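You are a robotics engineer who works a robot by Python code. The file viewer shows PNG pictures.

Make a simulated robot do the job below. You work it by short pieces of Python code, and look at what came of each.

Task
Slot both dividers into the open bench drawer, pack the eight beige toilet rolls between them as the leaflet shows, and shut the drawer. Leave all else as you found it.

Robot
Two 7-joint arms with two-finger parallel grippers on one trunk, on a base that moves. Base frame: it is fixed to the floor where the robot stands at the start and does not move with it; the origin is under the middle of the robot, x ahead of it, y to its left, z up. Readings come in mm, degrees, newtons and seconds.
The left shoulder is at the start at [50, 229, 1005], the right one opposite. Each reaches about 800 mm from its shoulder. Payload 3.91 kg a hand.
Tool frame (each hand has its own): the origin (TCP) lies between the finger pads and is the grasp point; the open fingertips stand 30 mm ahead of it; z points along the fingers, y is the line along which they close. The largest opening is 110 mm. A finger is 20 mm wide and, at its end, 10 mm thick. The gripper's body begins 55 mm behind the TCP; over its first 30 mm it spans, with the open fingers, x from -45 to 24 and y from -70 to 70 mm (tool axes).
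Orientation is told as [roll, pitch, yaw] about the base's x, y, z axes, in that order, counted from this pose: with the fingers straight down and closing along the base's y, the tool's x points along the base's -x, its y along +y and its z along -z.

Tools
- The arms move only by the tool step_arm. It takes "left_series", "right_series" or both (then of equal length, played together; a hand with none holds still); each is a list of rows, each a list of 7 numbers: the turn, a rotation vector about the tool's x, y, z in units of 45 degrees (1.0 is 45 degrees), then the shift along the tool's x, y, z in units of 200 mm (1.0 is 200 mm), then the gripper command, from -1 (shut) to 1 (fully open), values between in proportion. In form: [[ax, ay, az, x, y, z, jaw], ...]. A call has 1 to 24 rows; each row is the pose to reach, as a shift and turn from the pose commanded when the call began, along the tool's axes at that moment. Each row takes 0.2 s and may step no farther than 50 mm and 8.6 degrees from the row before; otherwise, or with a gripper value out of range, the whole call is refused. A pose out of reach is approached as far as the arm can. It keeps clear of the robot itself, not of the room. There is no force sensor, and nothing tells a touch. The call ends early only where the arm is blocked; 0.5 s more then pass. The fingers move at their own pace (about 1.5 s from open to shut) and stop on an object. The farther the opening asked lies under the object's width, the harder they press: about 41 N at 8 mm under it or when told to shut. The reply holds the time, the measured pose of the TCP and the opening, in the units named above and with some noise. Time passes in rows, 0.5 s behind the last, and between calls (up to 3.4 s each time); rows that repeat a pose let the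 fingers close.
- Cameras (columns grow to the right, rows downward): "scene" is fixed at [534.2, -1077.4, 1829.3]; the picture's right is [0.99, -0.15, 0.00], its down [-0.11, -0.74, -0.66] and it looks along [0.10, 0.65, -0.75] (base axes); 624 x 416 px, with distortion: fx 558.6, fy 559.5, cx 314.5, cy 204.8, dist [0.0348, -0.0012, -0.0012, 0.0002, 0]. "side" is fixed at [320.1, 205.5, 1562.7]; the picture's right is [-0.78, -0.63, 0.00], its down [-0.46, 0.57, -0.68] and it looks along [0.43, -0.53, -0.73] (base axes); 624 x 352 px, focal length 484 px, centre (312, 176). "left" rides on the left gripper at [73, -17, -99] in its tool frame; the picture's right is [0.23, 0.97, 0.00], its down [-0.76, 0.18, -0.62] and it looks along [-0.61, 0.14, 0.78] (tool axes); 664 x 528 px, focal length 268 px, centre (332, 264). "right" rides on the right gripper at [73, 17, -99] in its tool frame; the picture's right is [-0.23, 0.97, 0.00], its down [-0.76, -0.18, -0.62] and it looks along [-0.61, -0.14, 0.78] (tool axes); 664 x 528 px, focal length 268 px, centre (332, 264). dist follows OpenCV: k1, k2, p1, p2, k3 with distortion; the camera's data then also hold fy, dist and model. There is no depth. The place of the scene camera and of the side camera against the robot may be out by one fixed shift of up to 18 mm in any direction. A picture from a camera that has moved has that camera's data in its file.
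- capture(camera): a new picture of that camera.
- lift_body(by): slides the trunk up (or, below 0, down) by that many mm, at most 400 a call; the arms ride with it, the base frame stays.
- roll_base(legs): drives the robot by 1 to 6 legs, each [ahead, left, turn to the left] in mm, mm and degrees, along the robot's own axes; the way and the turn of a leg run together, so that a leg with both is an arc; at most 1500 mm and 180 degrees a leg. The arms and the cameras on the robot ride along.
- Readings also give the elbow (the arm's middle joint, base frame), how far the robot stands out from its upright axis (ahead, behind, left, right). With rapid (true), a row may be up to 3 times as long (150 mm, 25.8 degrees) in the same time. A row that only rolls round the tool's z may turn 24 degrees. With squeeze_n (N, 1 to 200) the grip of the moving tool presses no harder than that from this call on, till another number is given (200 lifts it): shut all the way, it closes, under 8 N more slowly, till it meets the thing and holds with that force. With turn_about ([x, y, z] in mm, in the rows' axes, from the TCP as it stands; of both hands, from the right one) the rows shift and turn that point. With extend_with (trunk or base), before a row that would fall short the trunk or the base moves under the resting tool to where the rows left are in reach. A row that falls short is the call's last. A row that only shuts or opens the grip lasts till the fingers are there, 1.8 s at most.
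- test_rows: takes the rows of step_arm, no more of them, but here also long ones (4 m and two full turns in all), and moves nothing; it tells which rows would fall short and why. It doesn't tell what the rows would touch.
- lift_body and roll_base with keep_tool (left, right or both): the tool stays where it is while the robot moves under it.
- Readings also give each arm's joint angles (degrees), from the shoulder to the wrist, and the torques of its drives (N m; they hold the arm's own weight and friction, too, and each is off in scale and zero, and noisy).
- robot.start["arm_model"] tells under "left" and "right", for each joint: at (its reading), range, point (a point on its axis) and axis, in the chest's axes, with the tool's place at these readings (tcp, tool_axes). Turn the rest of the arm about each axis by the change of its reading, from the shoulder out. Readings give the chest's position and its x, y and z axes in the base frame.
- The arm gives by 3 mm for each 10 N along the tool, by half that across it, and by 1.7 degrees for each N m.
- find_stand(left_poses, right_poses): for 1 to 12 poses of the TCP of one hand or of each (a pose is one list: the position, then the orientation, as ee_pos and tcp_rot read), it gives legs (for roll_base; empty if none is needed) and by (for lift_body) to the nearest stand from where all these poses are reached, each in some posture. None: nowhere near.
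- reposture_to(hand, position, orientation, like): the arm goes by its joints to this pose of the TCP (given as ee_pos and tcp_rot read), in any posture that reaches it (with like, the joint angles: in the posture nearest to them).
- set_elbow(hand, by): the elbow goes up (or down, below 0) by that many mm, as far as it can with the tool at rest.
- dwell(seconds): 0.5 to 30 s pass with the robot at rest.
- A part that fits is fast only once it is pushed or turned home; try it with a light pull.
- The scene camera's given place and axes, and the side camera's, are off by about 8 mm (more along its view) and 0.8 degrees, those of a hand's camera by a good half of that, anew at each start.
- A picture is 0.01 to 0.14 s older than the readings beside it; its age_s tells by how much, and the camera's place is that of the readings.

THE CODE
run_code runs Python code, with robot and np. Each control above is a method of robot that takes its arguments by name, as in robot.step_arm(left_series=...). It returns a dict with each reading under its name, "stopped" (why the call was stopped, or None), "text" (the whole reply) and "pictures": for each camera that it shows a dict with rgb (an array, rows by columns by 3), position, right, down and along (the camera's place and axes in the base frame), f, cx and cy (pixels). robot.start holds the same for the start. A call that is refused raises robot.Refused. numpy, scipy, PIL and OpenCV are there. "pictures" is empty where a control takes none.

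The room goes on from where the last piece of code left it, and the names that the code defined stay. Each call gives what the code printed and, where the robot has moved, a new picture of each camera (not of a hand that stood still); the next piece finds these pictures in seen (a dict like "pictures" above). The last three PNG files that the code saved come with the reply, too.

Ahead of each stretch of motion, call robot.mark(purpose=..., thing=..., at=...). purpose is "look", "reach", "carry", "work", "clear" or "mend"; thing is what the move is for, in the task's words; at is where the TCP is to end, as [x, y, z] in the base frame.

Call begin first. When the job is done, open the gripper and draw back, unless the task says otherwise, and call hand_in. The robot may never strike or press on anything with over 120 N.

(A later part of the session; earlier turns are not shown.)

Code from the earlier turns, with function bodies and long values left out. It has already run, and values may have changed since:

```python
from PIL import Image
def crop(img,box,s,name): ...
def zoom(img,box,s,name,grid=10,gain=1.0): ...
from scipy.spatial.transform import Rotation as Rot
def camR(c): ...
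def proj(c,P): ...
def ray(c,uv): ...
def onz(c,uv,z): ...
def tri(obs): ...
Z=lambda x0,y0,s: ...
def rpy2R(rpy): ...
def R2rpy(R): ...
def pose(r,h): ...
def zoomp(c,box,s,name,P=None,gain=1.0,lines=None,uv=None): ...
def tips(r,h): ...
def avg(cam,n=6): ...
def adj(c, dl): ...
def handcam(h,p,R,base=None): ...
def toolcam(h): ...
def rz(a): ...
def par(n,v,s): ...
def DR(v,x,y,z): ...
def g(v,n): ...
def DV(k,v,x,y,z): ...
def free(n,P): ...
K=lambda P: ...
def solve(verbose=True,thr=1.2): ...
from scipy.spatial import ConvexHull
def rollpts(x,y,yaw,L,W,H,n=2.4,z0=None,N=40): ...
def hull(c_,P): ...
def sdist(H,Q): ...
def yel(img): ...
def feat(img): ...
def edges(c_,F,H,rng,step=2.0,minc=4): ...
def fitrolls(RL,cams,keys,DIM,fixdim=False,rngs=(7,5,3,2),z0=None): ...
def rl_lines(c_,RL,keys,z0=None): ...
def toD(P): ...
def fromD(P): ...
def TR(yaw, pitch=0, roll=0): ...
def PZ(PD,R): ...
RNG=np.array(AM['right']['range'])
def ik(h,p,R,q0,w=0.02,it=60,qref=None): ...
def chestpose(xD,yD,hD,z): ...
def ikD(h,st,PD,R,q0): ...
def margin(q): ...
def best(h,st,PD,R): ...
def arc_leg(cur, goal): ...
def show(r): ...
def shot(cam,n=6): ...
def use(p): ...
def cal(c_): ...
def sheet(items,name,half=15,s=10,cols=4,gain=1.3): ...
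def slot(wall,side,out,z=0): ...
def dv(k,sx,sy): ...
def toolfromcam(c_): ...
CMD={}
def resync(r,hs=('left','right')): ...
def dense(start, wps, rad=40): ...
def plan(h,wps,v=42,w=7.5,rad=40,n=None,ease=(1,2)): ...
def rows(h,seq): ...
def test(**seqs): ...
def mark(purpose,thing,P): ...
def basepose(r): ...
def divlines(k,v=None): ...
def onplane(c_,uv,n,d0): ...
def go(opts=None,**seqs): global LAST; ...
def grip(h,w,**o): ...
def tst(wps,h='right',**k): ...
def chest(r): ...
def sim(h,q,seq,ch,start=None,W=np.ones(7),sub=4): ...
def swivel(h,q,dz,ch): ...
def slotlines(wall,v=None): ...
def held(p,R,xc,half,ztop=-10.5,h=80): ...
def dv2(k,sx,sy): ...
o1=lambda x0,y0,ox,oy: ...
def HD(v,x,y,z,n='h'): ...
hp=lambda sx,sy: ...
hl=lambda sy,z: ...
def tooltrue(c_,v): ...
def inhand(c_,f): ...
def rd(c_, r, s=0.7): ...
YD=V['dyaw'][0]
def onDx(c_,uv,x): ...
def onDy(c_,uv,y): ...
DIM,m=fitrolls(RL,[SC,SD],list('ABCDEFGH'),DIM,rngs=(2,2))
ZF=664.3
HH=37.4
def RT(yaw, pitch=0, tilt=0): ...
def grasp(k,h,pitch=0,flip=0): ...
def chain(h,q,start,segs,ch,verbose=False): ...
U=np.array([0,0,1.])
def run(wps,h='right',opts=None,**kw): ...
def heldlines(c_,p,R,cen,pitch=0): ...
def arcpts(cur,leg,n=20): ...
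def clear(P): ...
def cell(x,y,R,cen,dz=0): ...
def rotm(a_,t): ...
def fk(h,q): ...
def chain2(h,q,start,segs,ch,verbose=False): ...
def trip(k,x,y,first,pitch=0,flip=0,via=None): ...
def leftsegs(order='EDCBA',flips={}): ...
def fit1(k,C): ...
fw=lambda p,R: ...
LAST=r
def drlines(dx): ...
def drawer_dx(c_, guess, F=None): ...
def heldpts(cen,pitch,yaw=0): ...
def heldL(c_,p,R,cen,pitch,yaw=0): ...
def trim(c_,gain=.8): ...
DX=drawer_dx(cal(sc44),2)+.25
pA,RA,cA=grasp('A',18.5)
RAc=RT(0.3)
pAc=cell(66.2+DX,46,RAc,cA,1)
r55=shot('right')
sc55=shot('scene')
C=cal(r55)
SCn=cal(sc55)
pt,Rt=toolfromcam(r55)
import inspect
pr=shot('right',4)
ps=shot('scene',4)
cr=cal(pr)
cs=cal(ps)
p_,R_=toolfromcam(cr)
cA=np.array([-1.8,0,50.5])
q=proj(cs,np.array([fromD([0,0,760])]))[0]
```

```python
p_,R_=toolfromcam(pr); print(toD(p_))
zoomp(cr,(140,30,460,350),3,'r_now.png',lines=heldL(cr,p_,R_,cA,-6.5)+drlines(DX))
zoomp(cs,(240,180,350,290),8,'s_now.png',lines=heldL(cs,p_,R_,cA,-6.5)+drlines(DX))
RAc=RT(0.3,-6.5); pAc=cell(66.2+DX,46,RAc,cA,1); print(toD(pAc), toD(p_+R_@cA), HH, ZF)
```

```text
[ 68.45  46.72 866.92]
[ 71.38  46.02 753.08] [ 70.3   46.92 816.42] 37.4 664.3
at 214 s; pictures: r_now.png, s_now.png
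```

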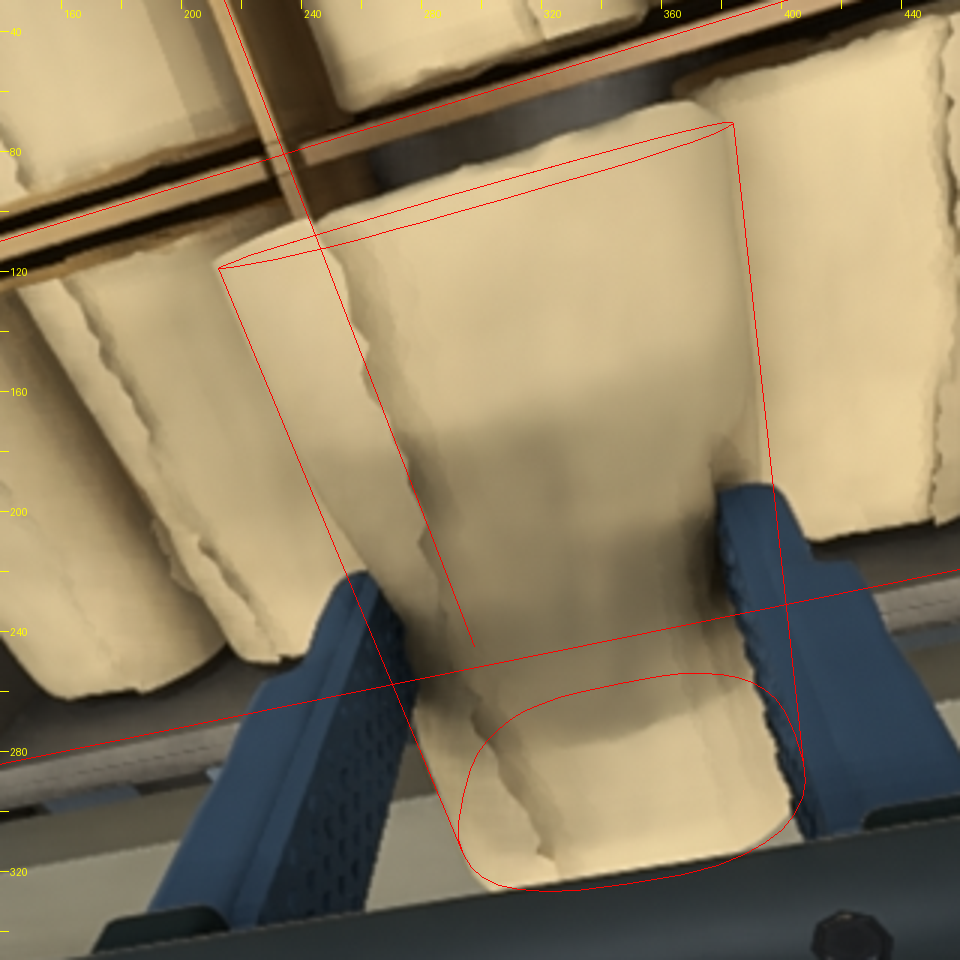

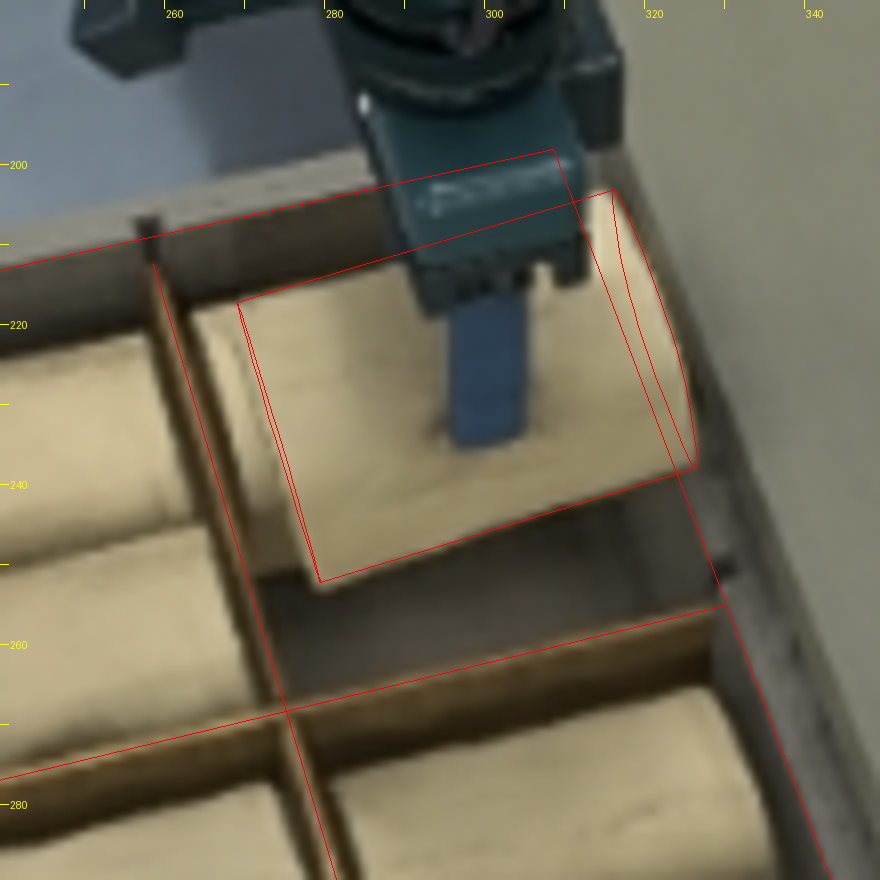

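```python
print(DIM)
cA=np.array([-1.2,0,50.5])
RAc=RT(0.3,-6.5); pAc=cell(66.2+DX,46,RAc,cA,1); pe=pAc+rz(YD)@[0,2.3,0]
mark('carry','toilet roll',pe)
r=run([(pAc+104*U,RAc,55),(pAc+12*U,RAc,55),(pe,RAc,55)],v=26,w=3.5,rad=0,ease=(0,3))
pr=shot('right',4); ps=shot('scene',4); cr=cal(pr); cs=cal(ps)
p_,R_=toolfromcam(pr); print(toD(p_))
zoomp(cr,(100,0,560,360),2.2,'r_now.png',lines=heldL(cr,p_,R_,cA,-6.5)+drlines(DX))
zoomp(cs,(240,180,350,290),8,'s_now.png')
```

```text
[113.76  77.87  74.83   2.8 ]
right D [ 71.11  48.26 754.2 ] err [-0.87 -0.06  1.19] [-0.2  -0.1   0.14] w 54.8 q [15.6, 86.4, -90.7, 80.4, 108.6, -22.4, -5.8] tq [2.29, 8.28, 2.46, -0.97, -0.04, 0.37, -0.02] chest 1266.4
[ 71.18  48.07 754.24]
at 216 s; pictures: scene, right, side, r_now.png, s_now.png
```

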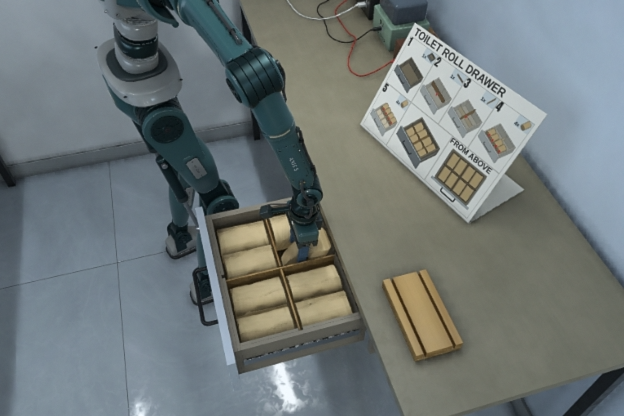

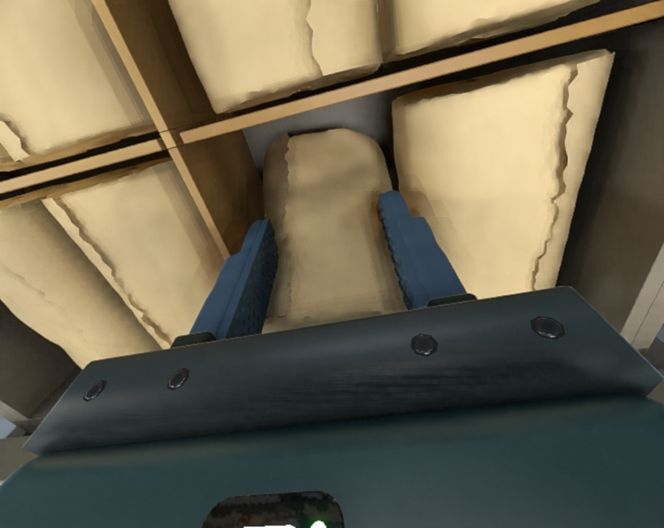

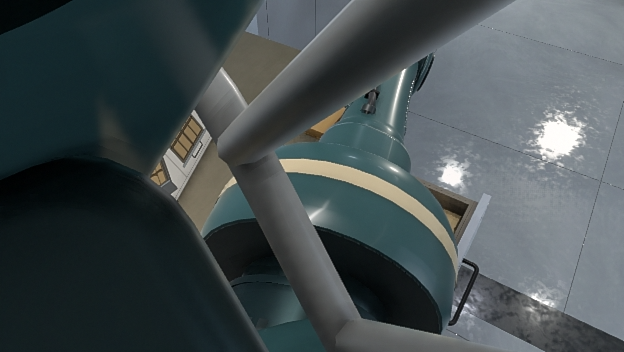

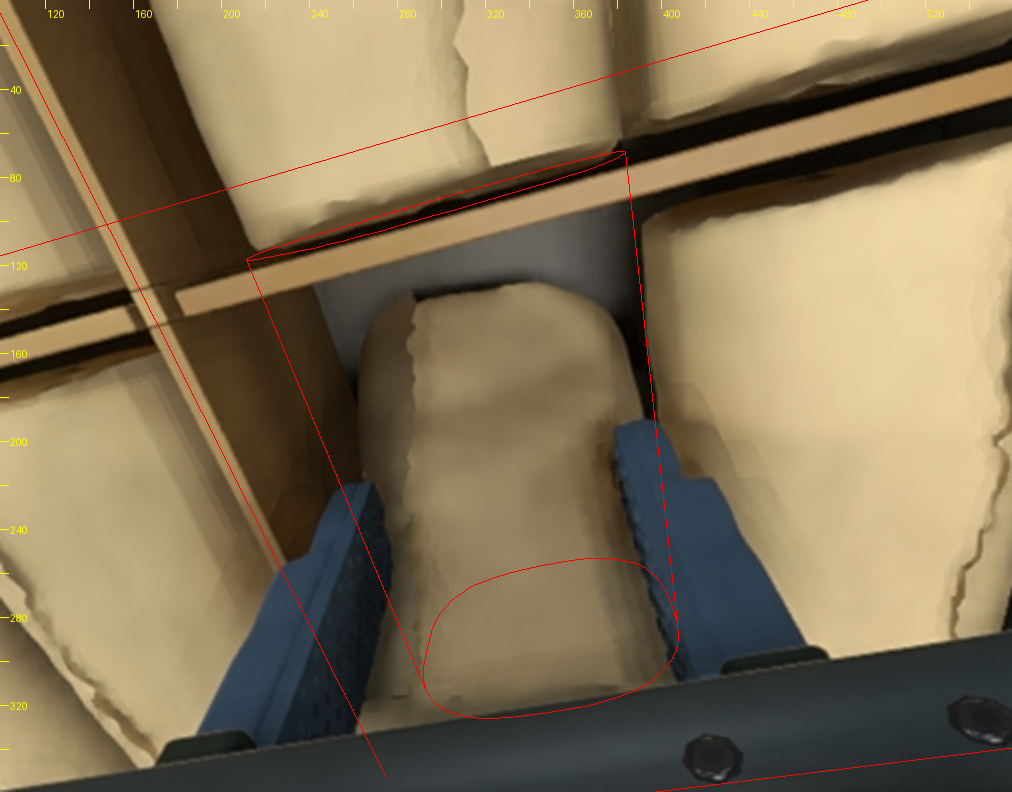

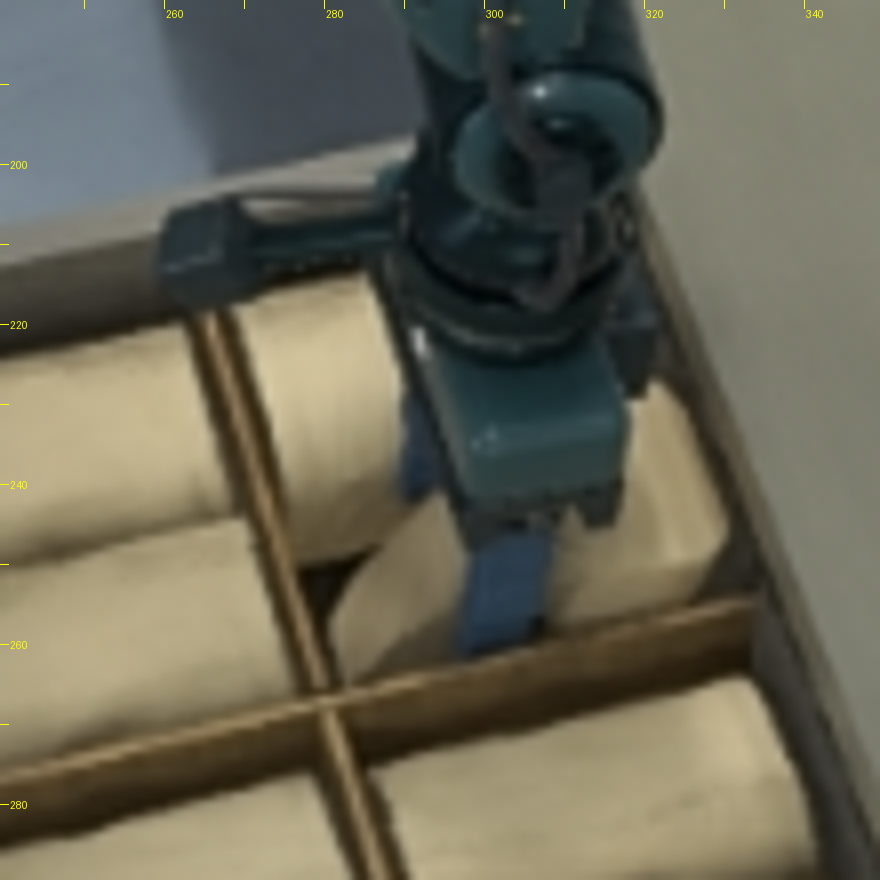

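```python
ps=shot('scene',8); cs=cal(ps); pr=shot('right',6); cr=cal(pr)
dx=drawer_dx(cs,10)+.25; print('dx',dx)
zoomp(cs,(180,170,390,390),4.5,'s_all.png',lines=drlines(dx))
zoomp(cs,(265,205,345,285),12,'s_now.png',gain=1.3)
zoomp(cr,(0,0,664,400),1.6,'r_now.png',lines=drlines(dx))
```

```text
dx 13.75
at 216 s; pictures: s_all.png, s_now.png, r_now.png
```

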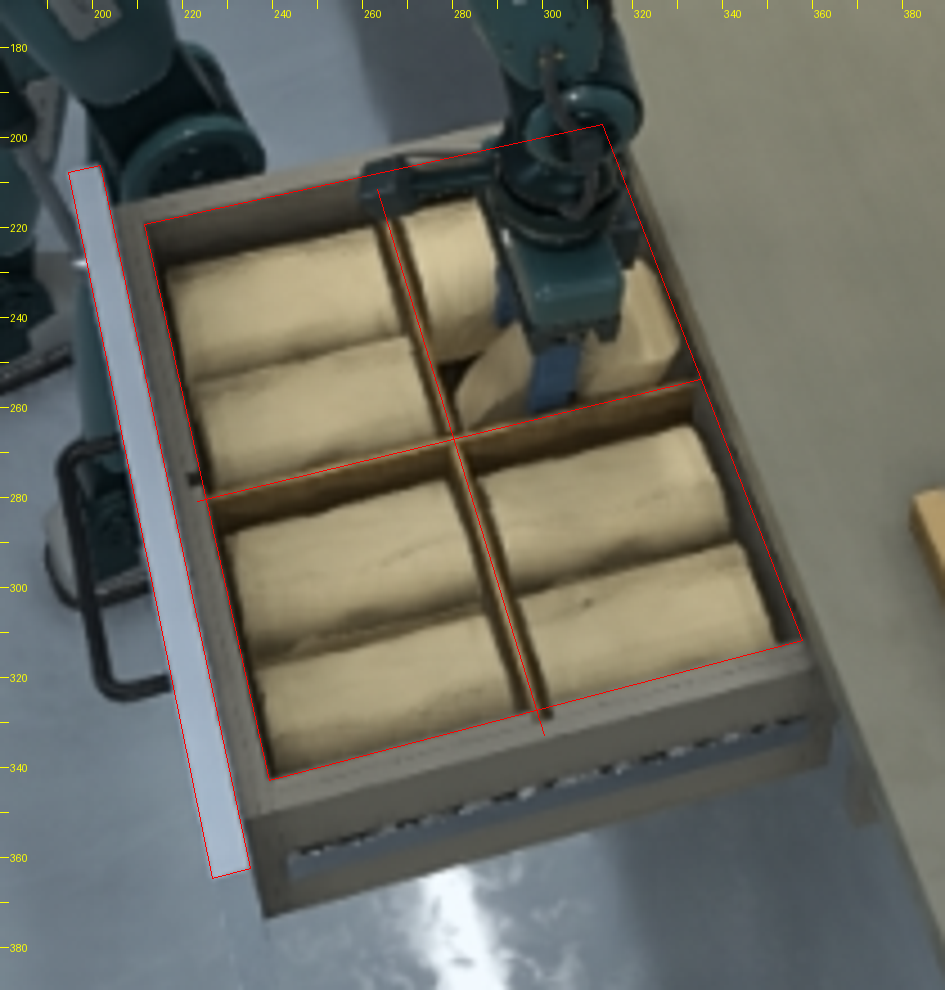

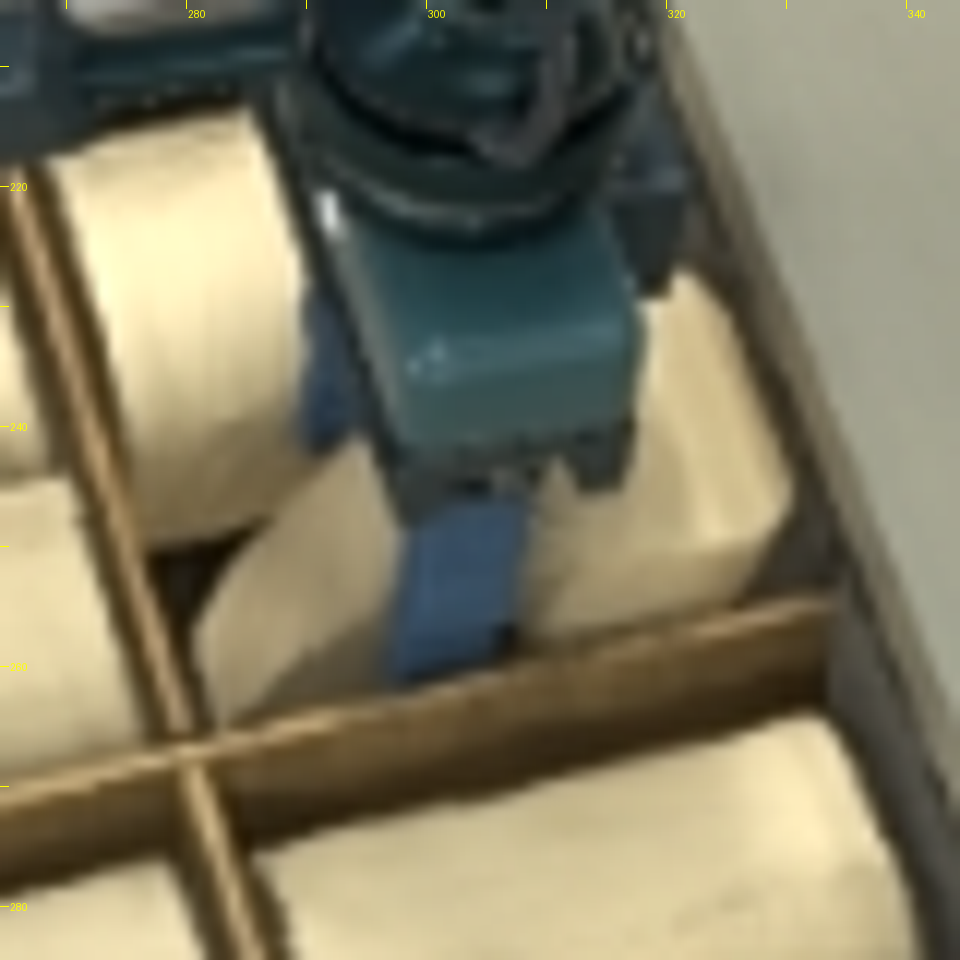

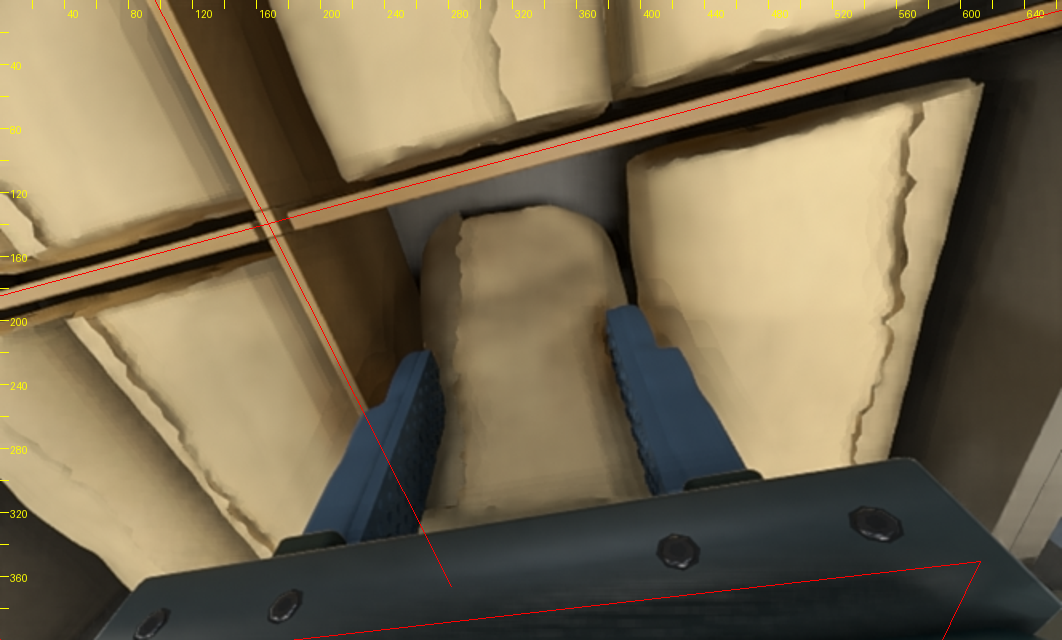

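```python
DX=13.75
p_,R_=toolfromcam(pr)
def rollD(x,y,z,th,dim=None):
    dim=DIM if dim is None else dim
    P=rollpts(0,0,0,*dim,z0=-dim[2]/2)@Rot.from_euler('y',-th,degrees=True).as_matrix().T+[x,y,z]
    return np.array([fromD(q) for q in P])
def rollL(c_,P):
    v=ConvexHull(proj(c_,P)).vertices
    return [np.r_[P[:40],P[:1]],np.r_[P[40:],P[40:41]],P[np.r_[v,v[0]]]]
piv=toD(p_+R_@[0,0,25]); print(piv)
ims=[];ims2=[]
for th in (25,40,55,70):
    c=piv+np.array([25.5*np.sin(np.radians(th)),0,-25.5*np.cos(np.radians(th))]); P=rollD(*c,th); PD=np.array([toD(q) for q in P])
    print(th,c,PD.min(0),PD.max(0))
    ims.append(zoomp(cs,(265,205,345,285),6,'t.png',lines=rollL(cs,P),gain=1.3))
    ims2.append(zoomp(cr,(200,80,460,360),1.9,'t.png',lines=rollL(cr,P),gain=1.3))
def grid(ims,name,n=2):
    w,h=ims[0].size; im=Image.new('RGB',(w*n,h*((len(ims)+n-1)//n)))
    for i,a in enumerate(ims): im.paste(a,(w*(i%n),h*(i//n)))
    im.save(name)
grid(ims,'a.png'); grid(ims2,'b.png')
import os; os.remove('t.png')
```

```text
[ 68.43  47.93 729.4 ]
25 [ 79.2   47.93 706.29] [ 11.84   9.   648.34] [146.57  86.86 764.23]
40 [ 84.82  47.93 709.86] [ 17.19   9.   644.64] [152.44  86.86 775.09]
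55 [ 89.31  47.93 714.77] [ 26.04   9.   646.72] [152.59  86.86 782.82]
70 [ 92.39  47.93 720.67] [ 37.77   9.   654.43] [147.    86.86 786.92]
at 216 s; pictures: a.png, b.png
```

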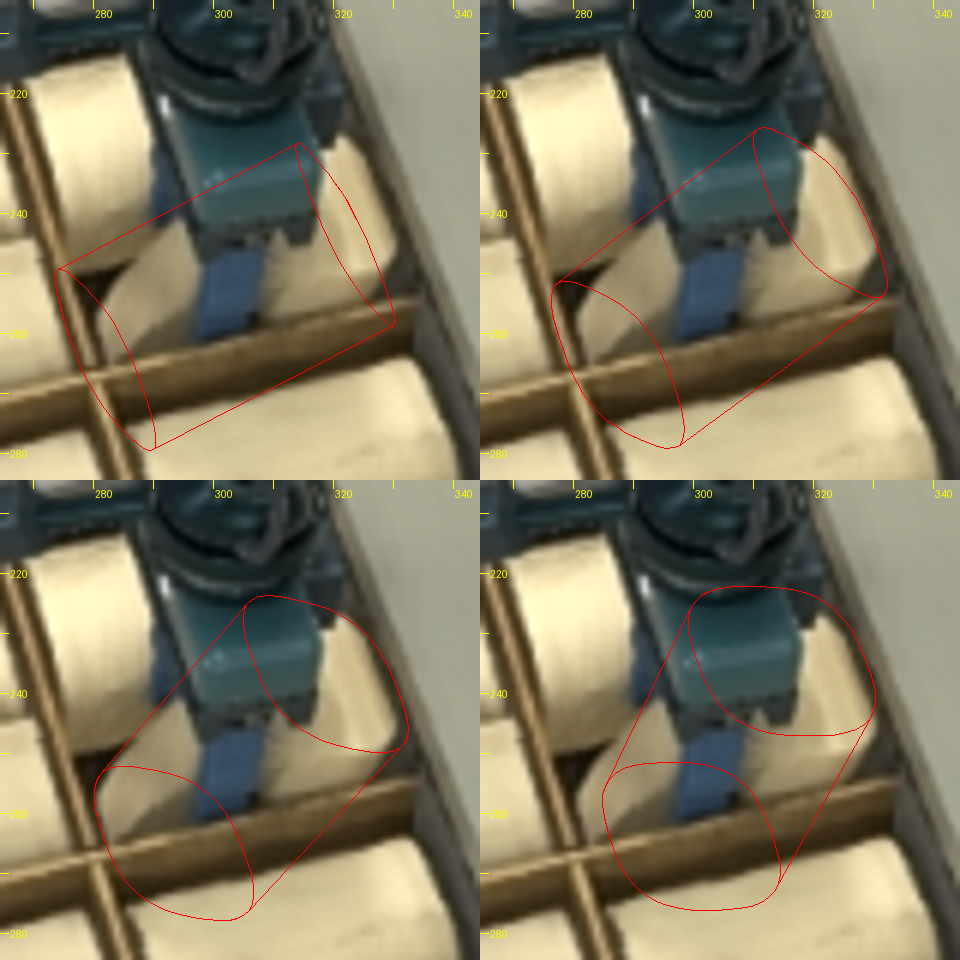

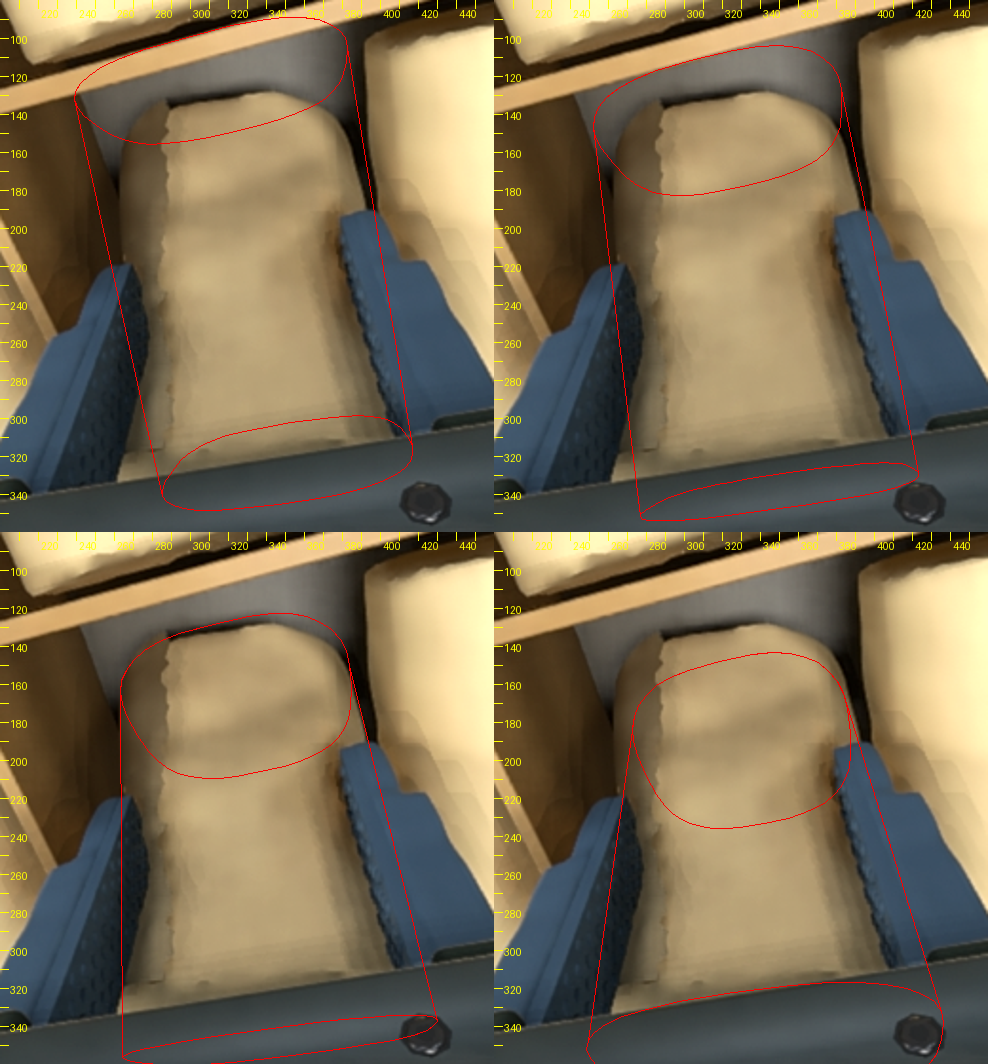

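```python
print(RNG.T)
pv=toD(CMD['right'][0]+CMD['right'][1]@[0,0,25]); print(pv)
def atpiv(x,y,z,R): return fromD([x,y,z])-R@np.array([0,0,25.])
R1=RT(0.3,-3); R2=RT(0.3,0)
w1=atpiv(pv[0]-7,47,pv[2]+24,R1); w2=atpiv(pv[0]-10,47,pv[2]+60,R2); w3=atpiv(pv[0]-10,47,pv[2]+150,R2)
mark('mend','toilet roll',w3)
r=run([(w1,R1,55),(w2,R2,55),(w3,R2,55)],v=24,w=3,rad=10,ease=(2,2))
pr=shot('right',6); ps=shot('scene',8); cr=cal(pr); cs=cal(ps)
p_,R_=toolfromcam(pr); print(toD(p_)); print('dx',drawer_dx(cs,DX)+.25)
zoomp(cr,(100,0,560,360),2.2,'r_now.png')
zoomp(cs,(240,170,350,280),8,'s_now.png')
```

```text
[[ -66.  -23. -147.    2. -164. -115. -172.]
 [ 170.  147.  147.  144.  164.  115.  172.]]
[ 69.14  48.31 728.17]
right D [ 60.33  45.89 903.5 ] err [ 1.18 -1.11  0.33] [0.1  0.3  0.11] w 54.7 q [18.1, 114.8, -90.3, 106.5, 114.1, -19.8, -11.8] tq [0.19, 9.12, 2.61, -1.97, -0.1, 0.05, -0.01] chest 1266.3
[ 59.36  47.28 903.72]
dx 13.75
at 218 s; pictures: scene, right, side, r_now.png, s_now.png
```

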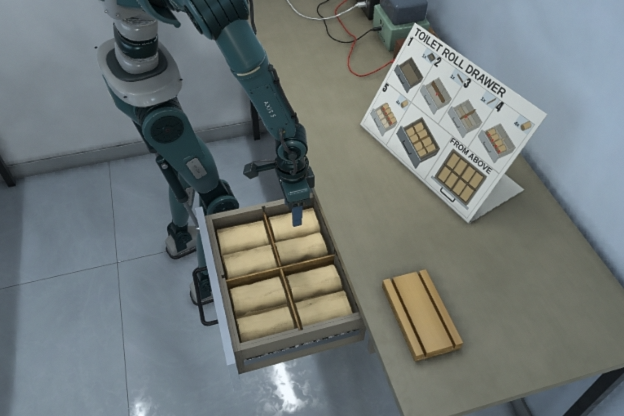

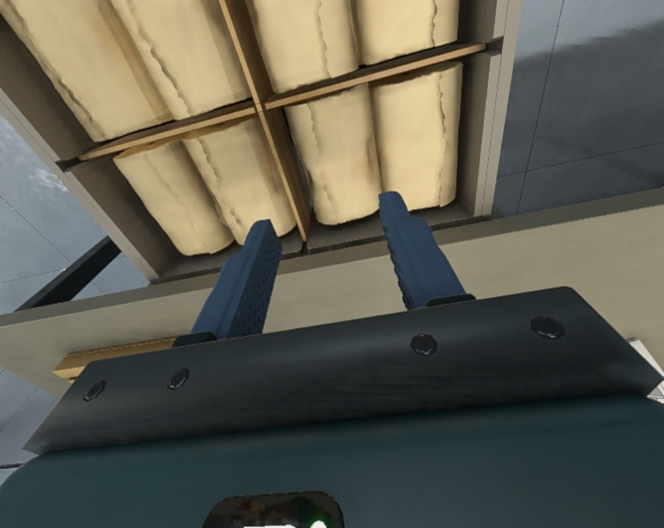

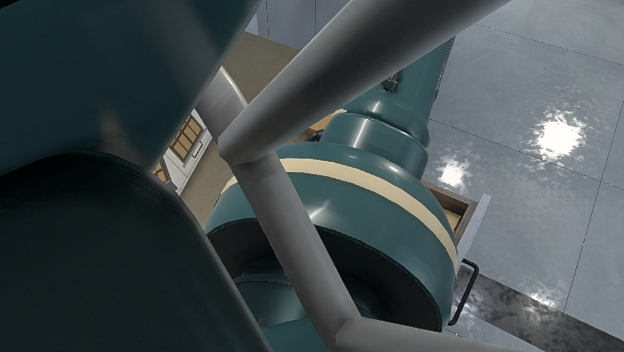

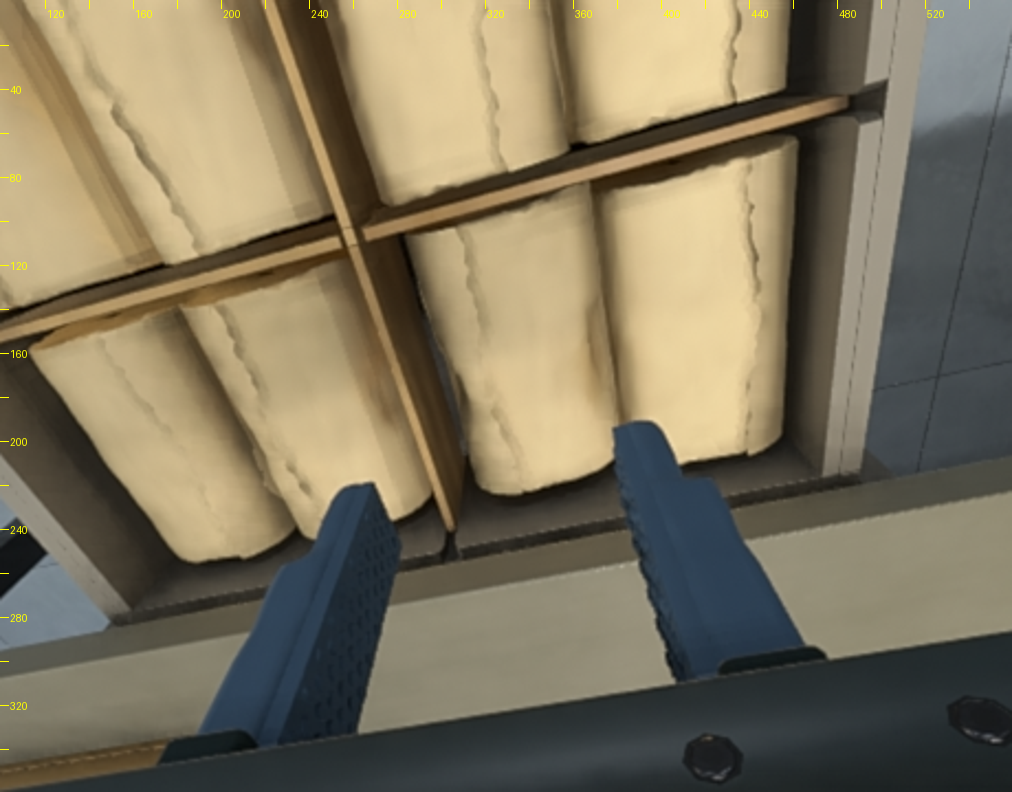

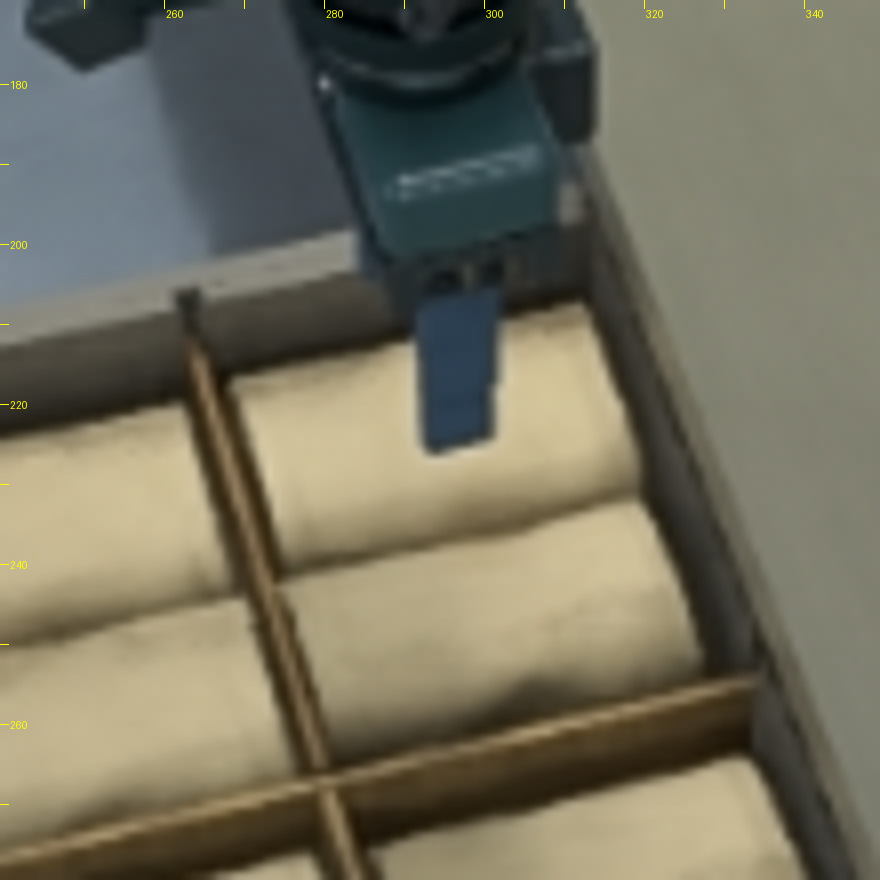

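```python
L=[]
def rl(c_,x,y,z=ZF+HH,th=0):
    P=rollD(x,y,z,th); v=ConvexHull(proj(c_,P)).vertices; return [P[np.r_[v,v[0]]]]
zoomp(cr,(240,40,500,260),4,'r_now.png',lines=rl(cr,62+DX,50)+rl(cr,66+DX,130)+drlines(DX))
zoomp(cs,(180,180,380,380),5,'s_all.png',lines=rl(cs,62+DX,50)+rl(cs,66+DX,130)+drlines(DX))
zoomp(cs,(180,180,380,380),5,'s_raw.png')
```

```text
at 218 s; pictures: r_now.png, s_all.png, s_raw.png
```

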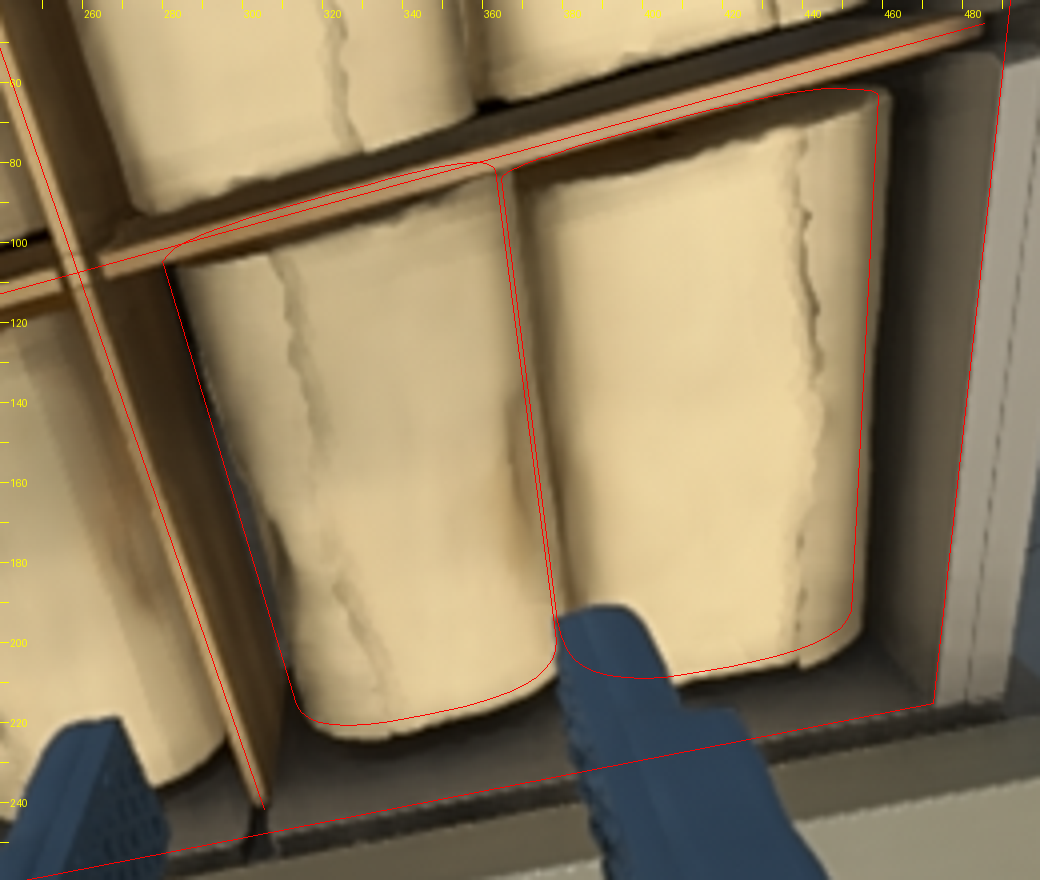

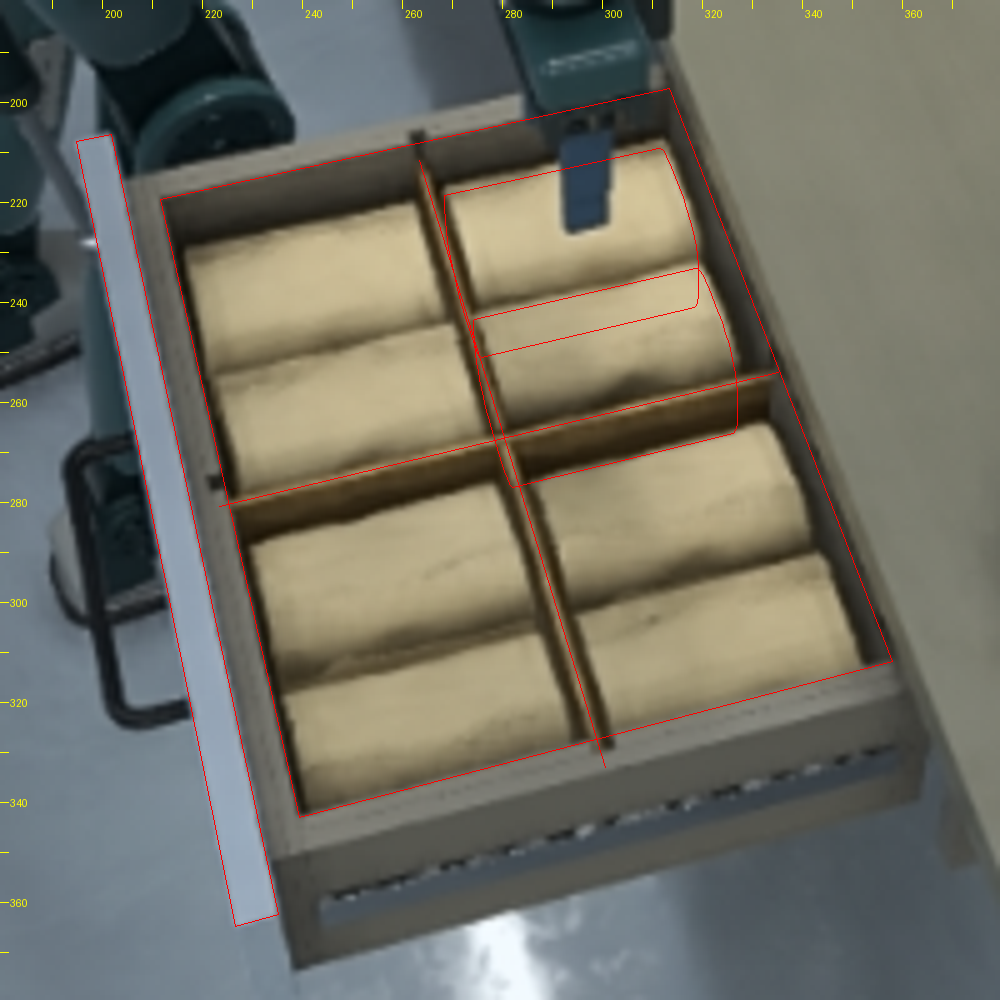

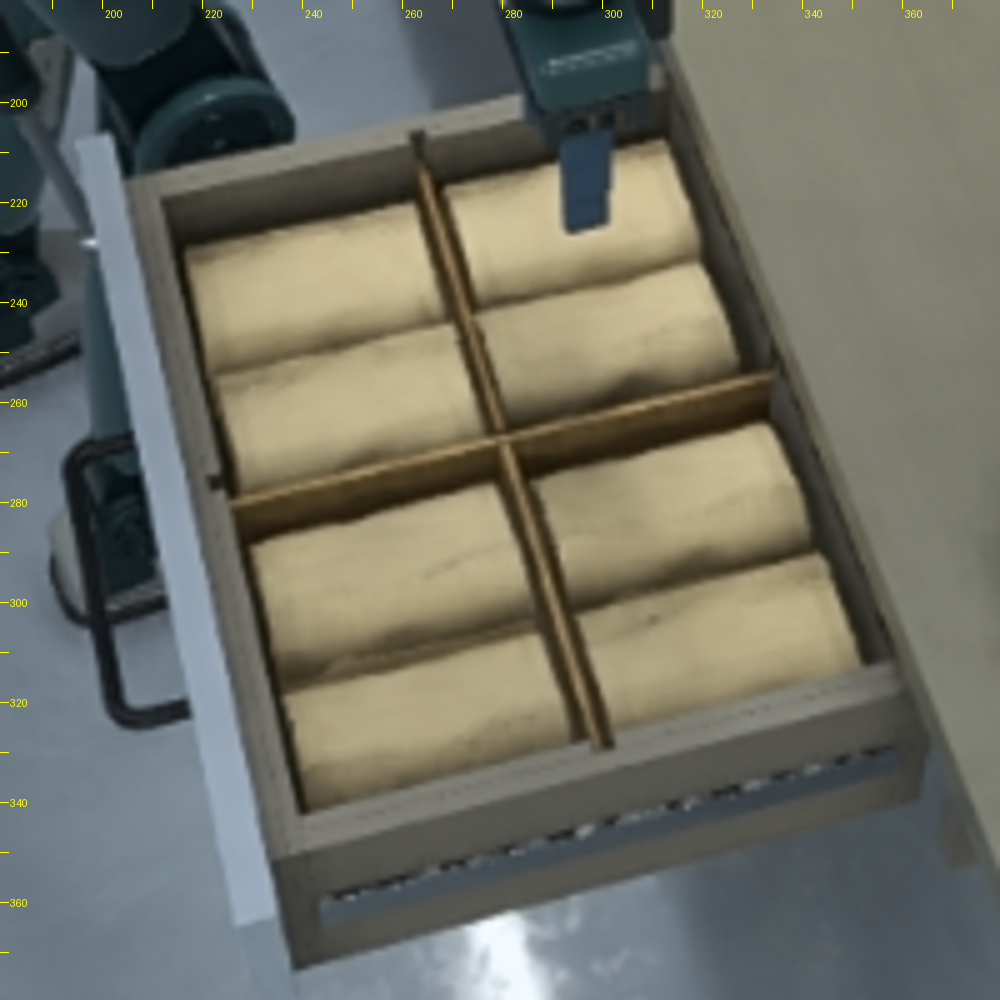

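```python
def onD(c_,uv,ax,val):
    a=toD(onz(c_,np.array([uv],float),0)[0]) if False else None
    P0=np.array(onz(c_,uv,0.)).reshape(-1)[:3]; P1=np.array(onz(c_,uv,700.)).reshape(-1)[:3]
    a,b=toD(P0),toD(P1); t=(val-a[ax])/(b[ax]-a[ax]); return a+t*(b-a)
zoomp(cs,(335,295,405,375),12,'a.png',gain=1.6)
print(chest(LAST))
```

```text
(array([ 313.7,  224. , 1266.3]), array([[ 0.93, -0.36, -0.  ],
       [ 0.36,  0.93,  0.  ],
       [ 0.  , -0.  ,  1.  ]]))
at 218 s; pictures: a.png
```

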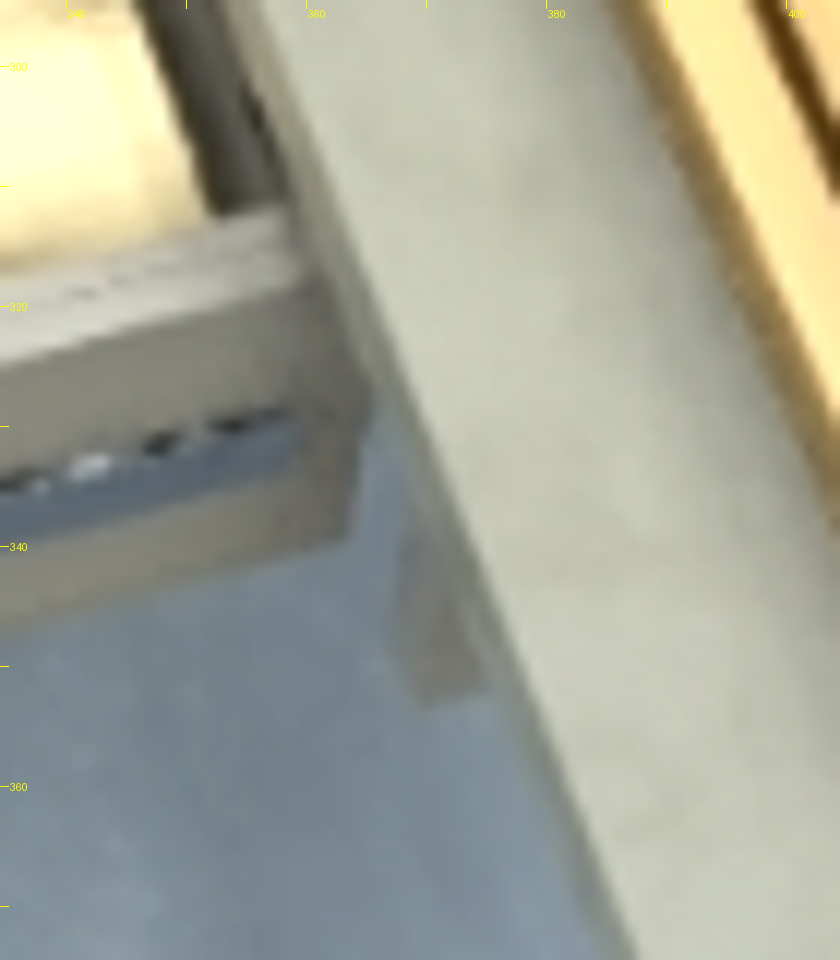

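```python
def onD(c_,uv,ax,val):
    a=toD(c_['position']); b=toD(c_['position']+1000*ray(c_,uv)); t=(val-a[ax])/(b[ax]-a[ax]); return a+t*(b-a)
for z in (650,640,630,620,610):
    print(z,onD(cs,(370,354),2,z),onD(cs,(367,348),2,z))
print('drawer back corner',onD(cs,(363.8,339.5),2,652),onD(cs,(363.8,339.5),1,-195))
print('drawer front corner',onD(cs,(239,373.3),1,-195))
q0=LAST['right_joint angles']; ch=chest(LAST)
pp,RR,P,A=fk('right',np.array(q0)); print([toD(ch[1]@p+ch[0]).round() for p in P])
for k in LAST:
    if k not in('pictures','text'): print(k,LAST[k])
```

```text
650 [ 162.57 -221.38  650.  ] [ 161.03 -205.7   650.  ]
640 [ 164.99 -217.12  640.  ] [ 163.44 -201.3   640.  ]
630 [ 167.41 -212.86  630.  ] [ 165.85 -196.91  630.  ]
620 [ 169.83 -208.59  620.  ] [ 168.26 -192.51  620.  ]
610 [ 172.25 -204.33  610.  ] [ 170.66 -188.12  610.  ]
drawer back corner [ 160.67 -184.66  652.  ] [ 155.22 -195.    674.59]
drawer front corner [-131.81 -195.    676.53]
[array([ -95.,  439., 1266.]), array([ -80.,  376., 1266.]), array([ -71.,  292., 1303.]), array([ -43.,   87., 1373.]), array([  -7.,   61., 1285.]), array([  60.,   48., 1093.]), array([  60.,   48., 1038.])]
stopped None
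time_s 218.4
left_ee_pos [395.5, 652.8, 1079.9]
left_tcp_rot [0.1, 0.0, 21.3]
left_grip_width 110.0
left_joint angles [77.0, 107.7, -78.2, 143.3, 91.8, -86.5, 35.9]
left_joint torques [1.9, 2.44, 4.71, 0.22, 0.06, -0.11, -0.1]
left_elbow [97.4, 711.7, 1289.4]
right_ee_pos [623.7, -281.6, 903.5]
right_tcp_rot [0.1, 0.3, 7.6]
right_grip_width 54.7
right_joint angles [18.1, 114.8, -90.3, 106.5, 114.1, -19.8, -11.8]
right_joint torques [0.19, 9.12, 2.61, -1.97, -0.1, 0.05, -0.01]
right_elbow [516.1, -253.4, 1375.0]
right joints allow a turn about the tool's z of [220.0, -170.0]
trunk travel left (down, up) [-486.0, 17.0]
robot x, y, heading [315.6, 224.2, 21.1]
stands out [295.0, 295.0, 594.0, 642.0]
chest position [313.7, 224.0, 1266.3]
chest axes [[0.9315, 0.3638, 0.0], [-0.3638, 0.9315, -0.0001], [-0.0001, 0.0, 1.0]]
at 218 s; pictures: none, as the robot has not moved
```

```python
def tipoff(R):  # leading corner of the shut fingertips, in D axes, from the TCP
    C=np.array([[sx*9,sy*9.3,30] for sx in(-1,1) for sy in(-1,1)])@R.T@rz(YD)
    m=C[:,0].max(); return C[C[:,0]>m-.5].mean(0)
def attip(x,y,z,R): return fromD(np.array([x,y,z])-tipoff(R))
XP=-164.5+DX
def segs_for(pitch,tilt,yaw,y,z=745):
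    R=RT(yaw,pitch,tilt); Rm=RT(yaw*.8,pitch*.8,tilt*.8)
    a=attip(XP-28,y,815,Rm); b=attip(XP-14,y,z,R); e=attip(146,y,z,R)
    return [('reach',[(a,Rm,0),(b,R,0)],dict(v=42,w=7,rad=40)),('push',[(e,R,0)],dict(v=30,ease=(2,5)))]
for pitch,tilt,yaw,y in [(45,0,0,40),(45,-20,0,40),(45,-35,0,40),(40,-25,0,40),(35,-25,0,40),(40,-25,0,100),(45,-20,-15,40),(35,0,0,40),(35,-40,0,40)]:
    print(pitch,tilt,yaw,y); print(chain2('right',q0,CMD['right'],segs_for(pitch,tilt,yaw,y),ch,True)[1])
```

```text
45 0 0 40
reach 10 err 132.8 mg [ 85.   4.   0.  35.  43. 100. 115.] end [  85.  143. -147.   98.  116.  -13.  -57.] elb zmin 1269 [-266.  128. 1269.] step 22.0
push 14 err 128.0 mg [42.  4.  0. 47. 30. 87. 87.] end [ 128.  143. -147.   76.  115.  -28.  -70.] elb zmin 1105 [-206.  143. 1105.] step 19.0
[132.8   0.   21.7   5.1]
45 -20 0 40
reach 10 err 0.0 mg [ 51.  31.   3.  32.  23.  14. 155.] end [ -15.   50. -135.   65.  141.  100.   -5.] elb zmin 1065 [ -91.  140. 1065.] step 21.0
push 14 err 0.0 mg [ 53.  72.   9.  59.  24.  16. 147.] end [  34.   75. -134.   84.  132.   59.  -25.] elb zmin 1069 [  32.   99. 1182.] step 5.0
[ 0.   3.3 21.   7.2]
45 -35 0 40
reach 11 err 0.1 mg [ 42.  31.  29.  29.  26.  16. 145.] end [ -24.   51. -113.   66.  138.   98.  -25.] elb zmin 1078 [-113.  131. 1078.] step 23.0
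push 14 err 0.0 mg [ 44.  73.  34.  57.  23.  18. 121.] end [  12.   74. -105.   85.  141.   64.  -51.] elb zmin 1081 [   8.   96. 1166.] step 4.0
[ 0.1 23.3 22.7 10.4]
40 -25 0 40
reach 10 err 0.1 mg [ 46.  31.  23.  31.  29.  22. 151.] end [ -20.   56. -120.   73.  135.   93.  -17.] elb zmin 1093 [ -89.  119. 1093.] step 21.0
push 14 err 0.0 mg [ 48.  68.  27.  54.  26.  23. 130.] end [  18.   79. -109.   88.  138.   53.  -42.] elb zmin 1097 [  11.   88. 1192.] step 4.0
[ 0.1 23.  21.3 10.6]
35 -25 0 40
reach 10 err 0.2 mg [ 46.  31.  29.  30.  31.  27. 150.] end [ -20.   60. -115.   78.  133.   87.  -21.] elb zmin 1111 [ -81.  107. 1111.] step 21.0
push 14 err 0.0 mg [ 47.  65.  32.  51.  19.  28. 122.] end [  14.   82. -101.   91.  145.   47.  -50.] elb zmin 1115 [   6.   85. 1203.] step 4.0
[ 0.2 19.1 21.3 10.3]
40 -25 0 100
reach 10 err 0.0 mg [ 44.  31.  32.  26.  33.  19. 143.] end [ -22.   56. -112.   82.  131.   96.  -29.] elb zmin 1094 [ -95.  119. 1094.] step 23.0
push 14 err 0.0 mg [ 45.  69.  36.  45.  20.  20. 118.] end [ 11.  78. -99.  97. 144.  59. -54.] elb zmin 1098 [   7.   90. 1183.] step 4.0
[ 0.  19.6 23.3  9.5]
45 -20 -15 40
reach 10 err 0.0 mg [ 48.  31.  15.  31.  19.  15. 158.] end [ -18.   51. -124.   68.  145.   99.   -1.] elb zmin 1071 [ -97.  136. 1071.] step 22.0
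push 14 err 0.0 mg [ 50.  72.  22.  56.  20.  16. 144.] end [  23.   75. -118.   86.  144.   64.  -28.] elb zmin 1074 [  21.   98. 1172.] step 4.0
[ 0.  15.2 22.  10.1]
35 0 0 40
reach 10 err 151.5 mg [ 87.  11.   6.  34.  42. 101. 120.] end [  70.  136. -141.  104.  119.  -12.  -52.] elb zmin 1325 [-227.  109. 1325.] step 19.0
push 14 err 146.5 mg [53. 11.  6. 41. 23. 81. 97.] end [ 117.  136. -141.   87.   93.  -34.  -39.] elb zmin 1153 [-204.  115. 1153.] step 22.0
[151.5   6.   21.5   4.9]
35 -40 0 40
reach 10 err 1.8 mg [ 37.  32.  44.  28.  25.  24. 133.] end [ -28.   57. -100.   78.  139.   91.  -39.] elb zmin 1106 [-105.  112. 1106.] step 26.0
push 14 err 0.0 mg [ 39.  71.  47.  51.   9.  25. 102.] end [  2.  76. -86.  91. 155.  61. -70.] elb zmin 1109 [  -3.   90. 1173.] step 3.0
[ 1.8  9.2 26.4  8.9]
at 218 s; pictures: none, as the robot has not moved
```

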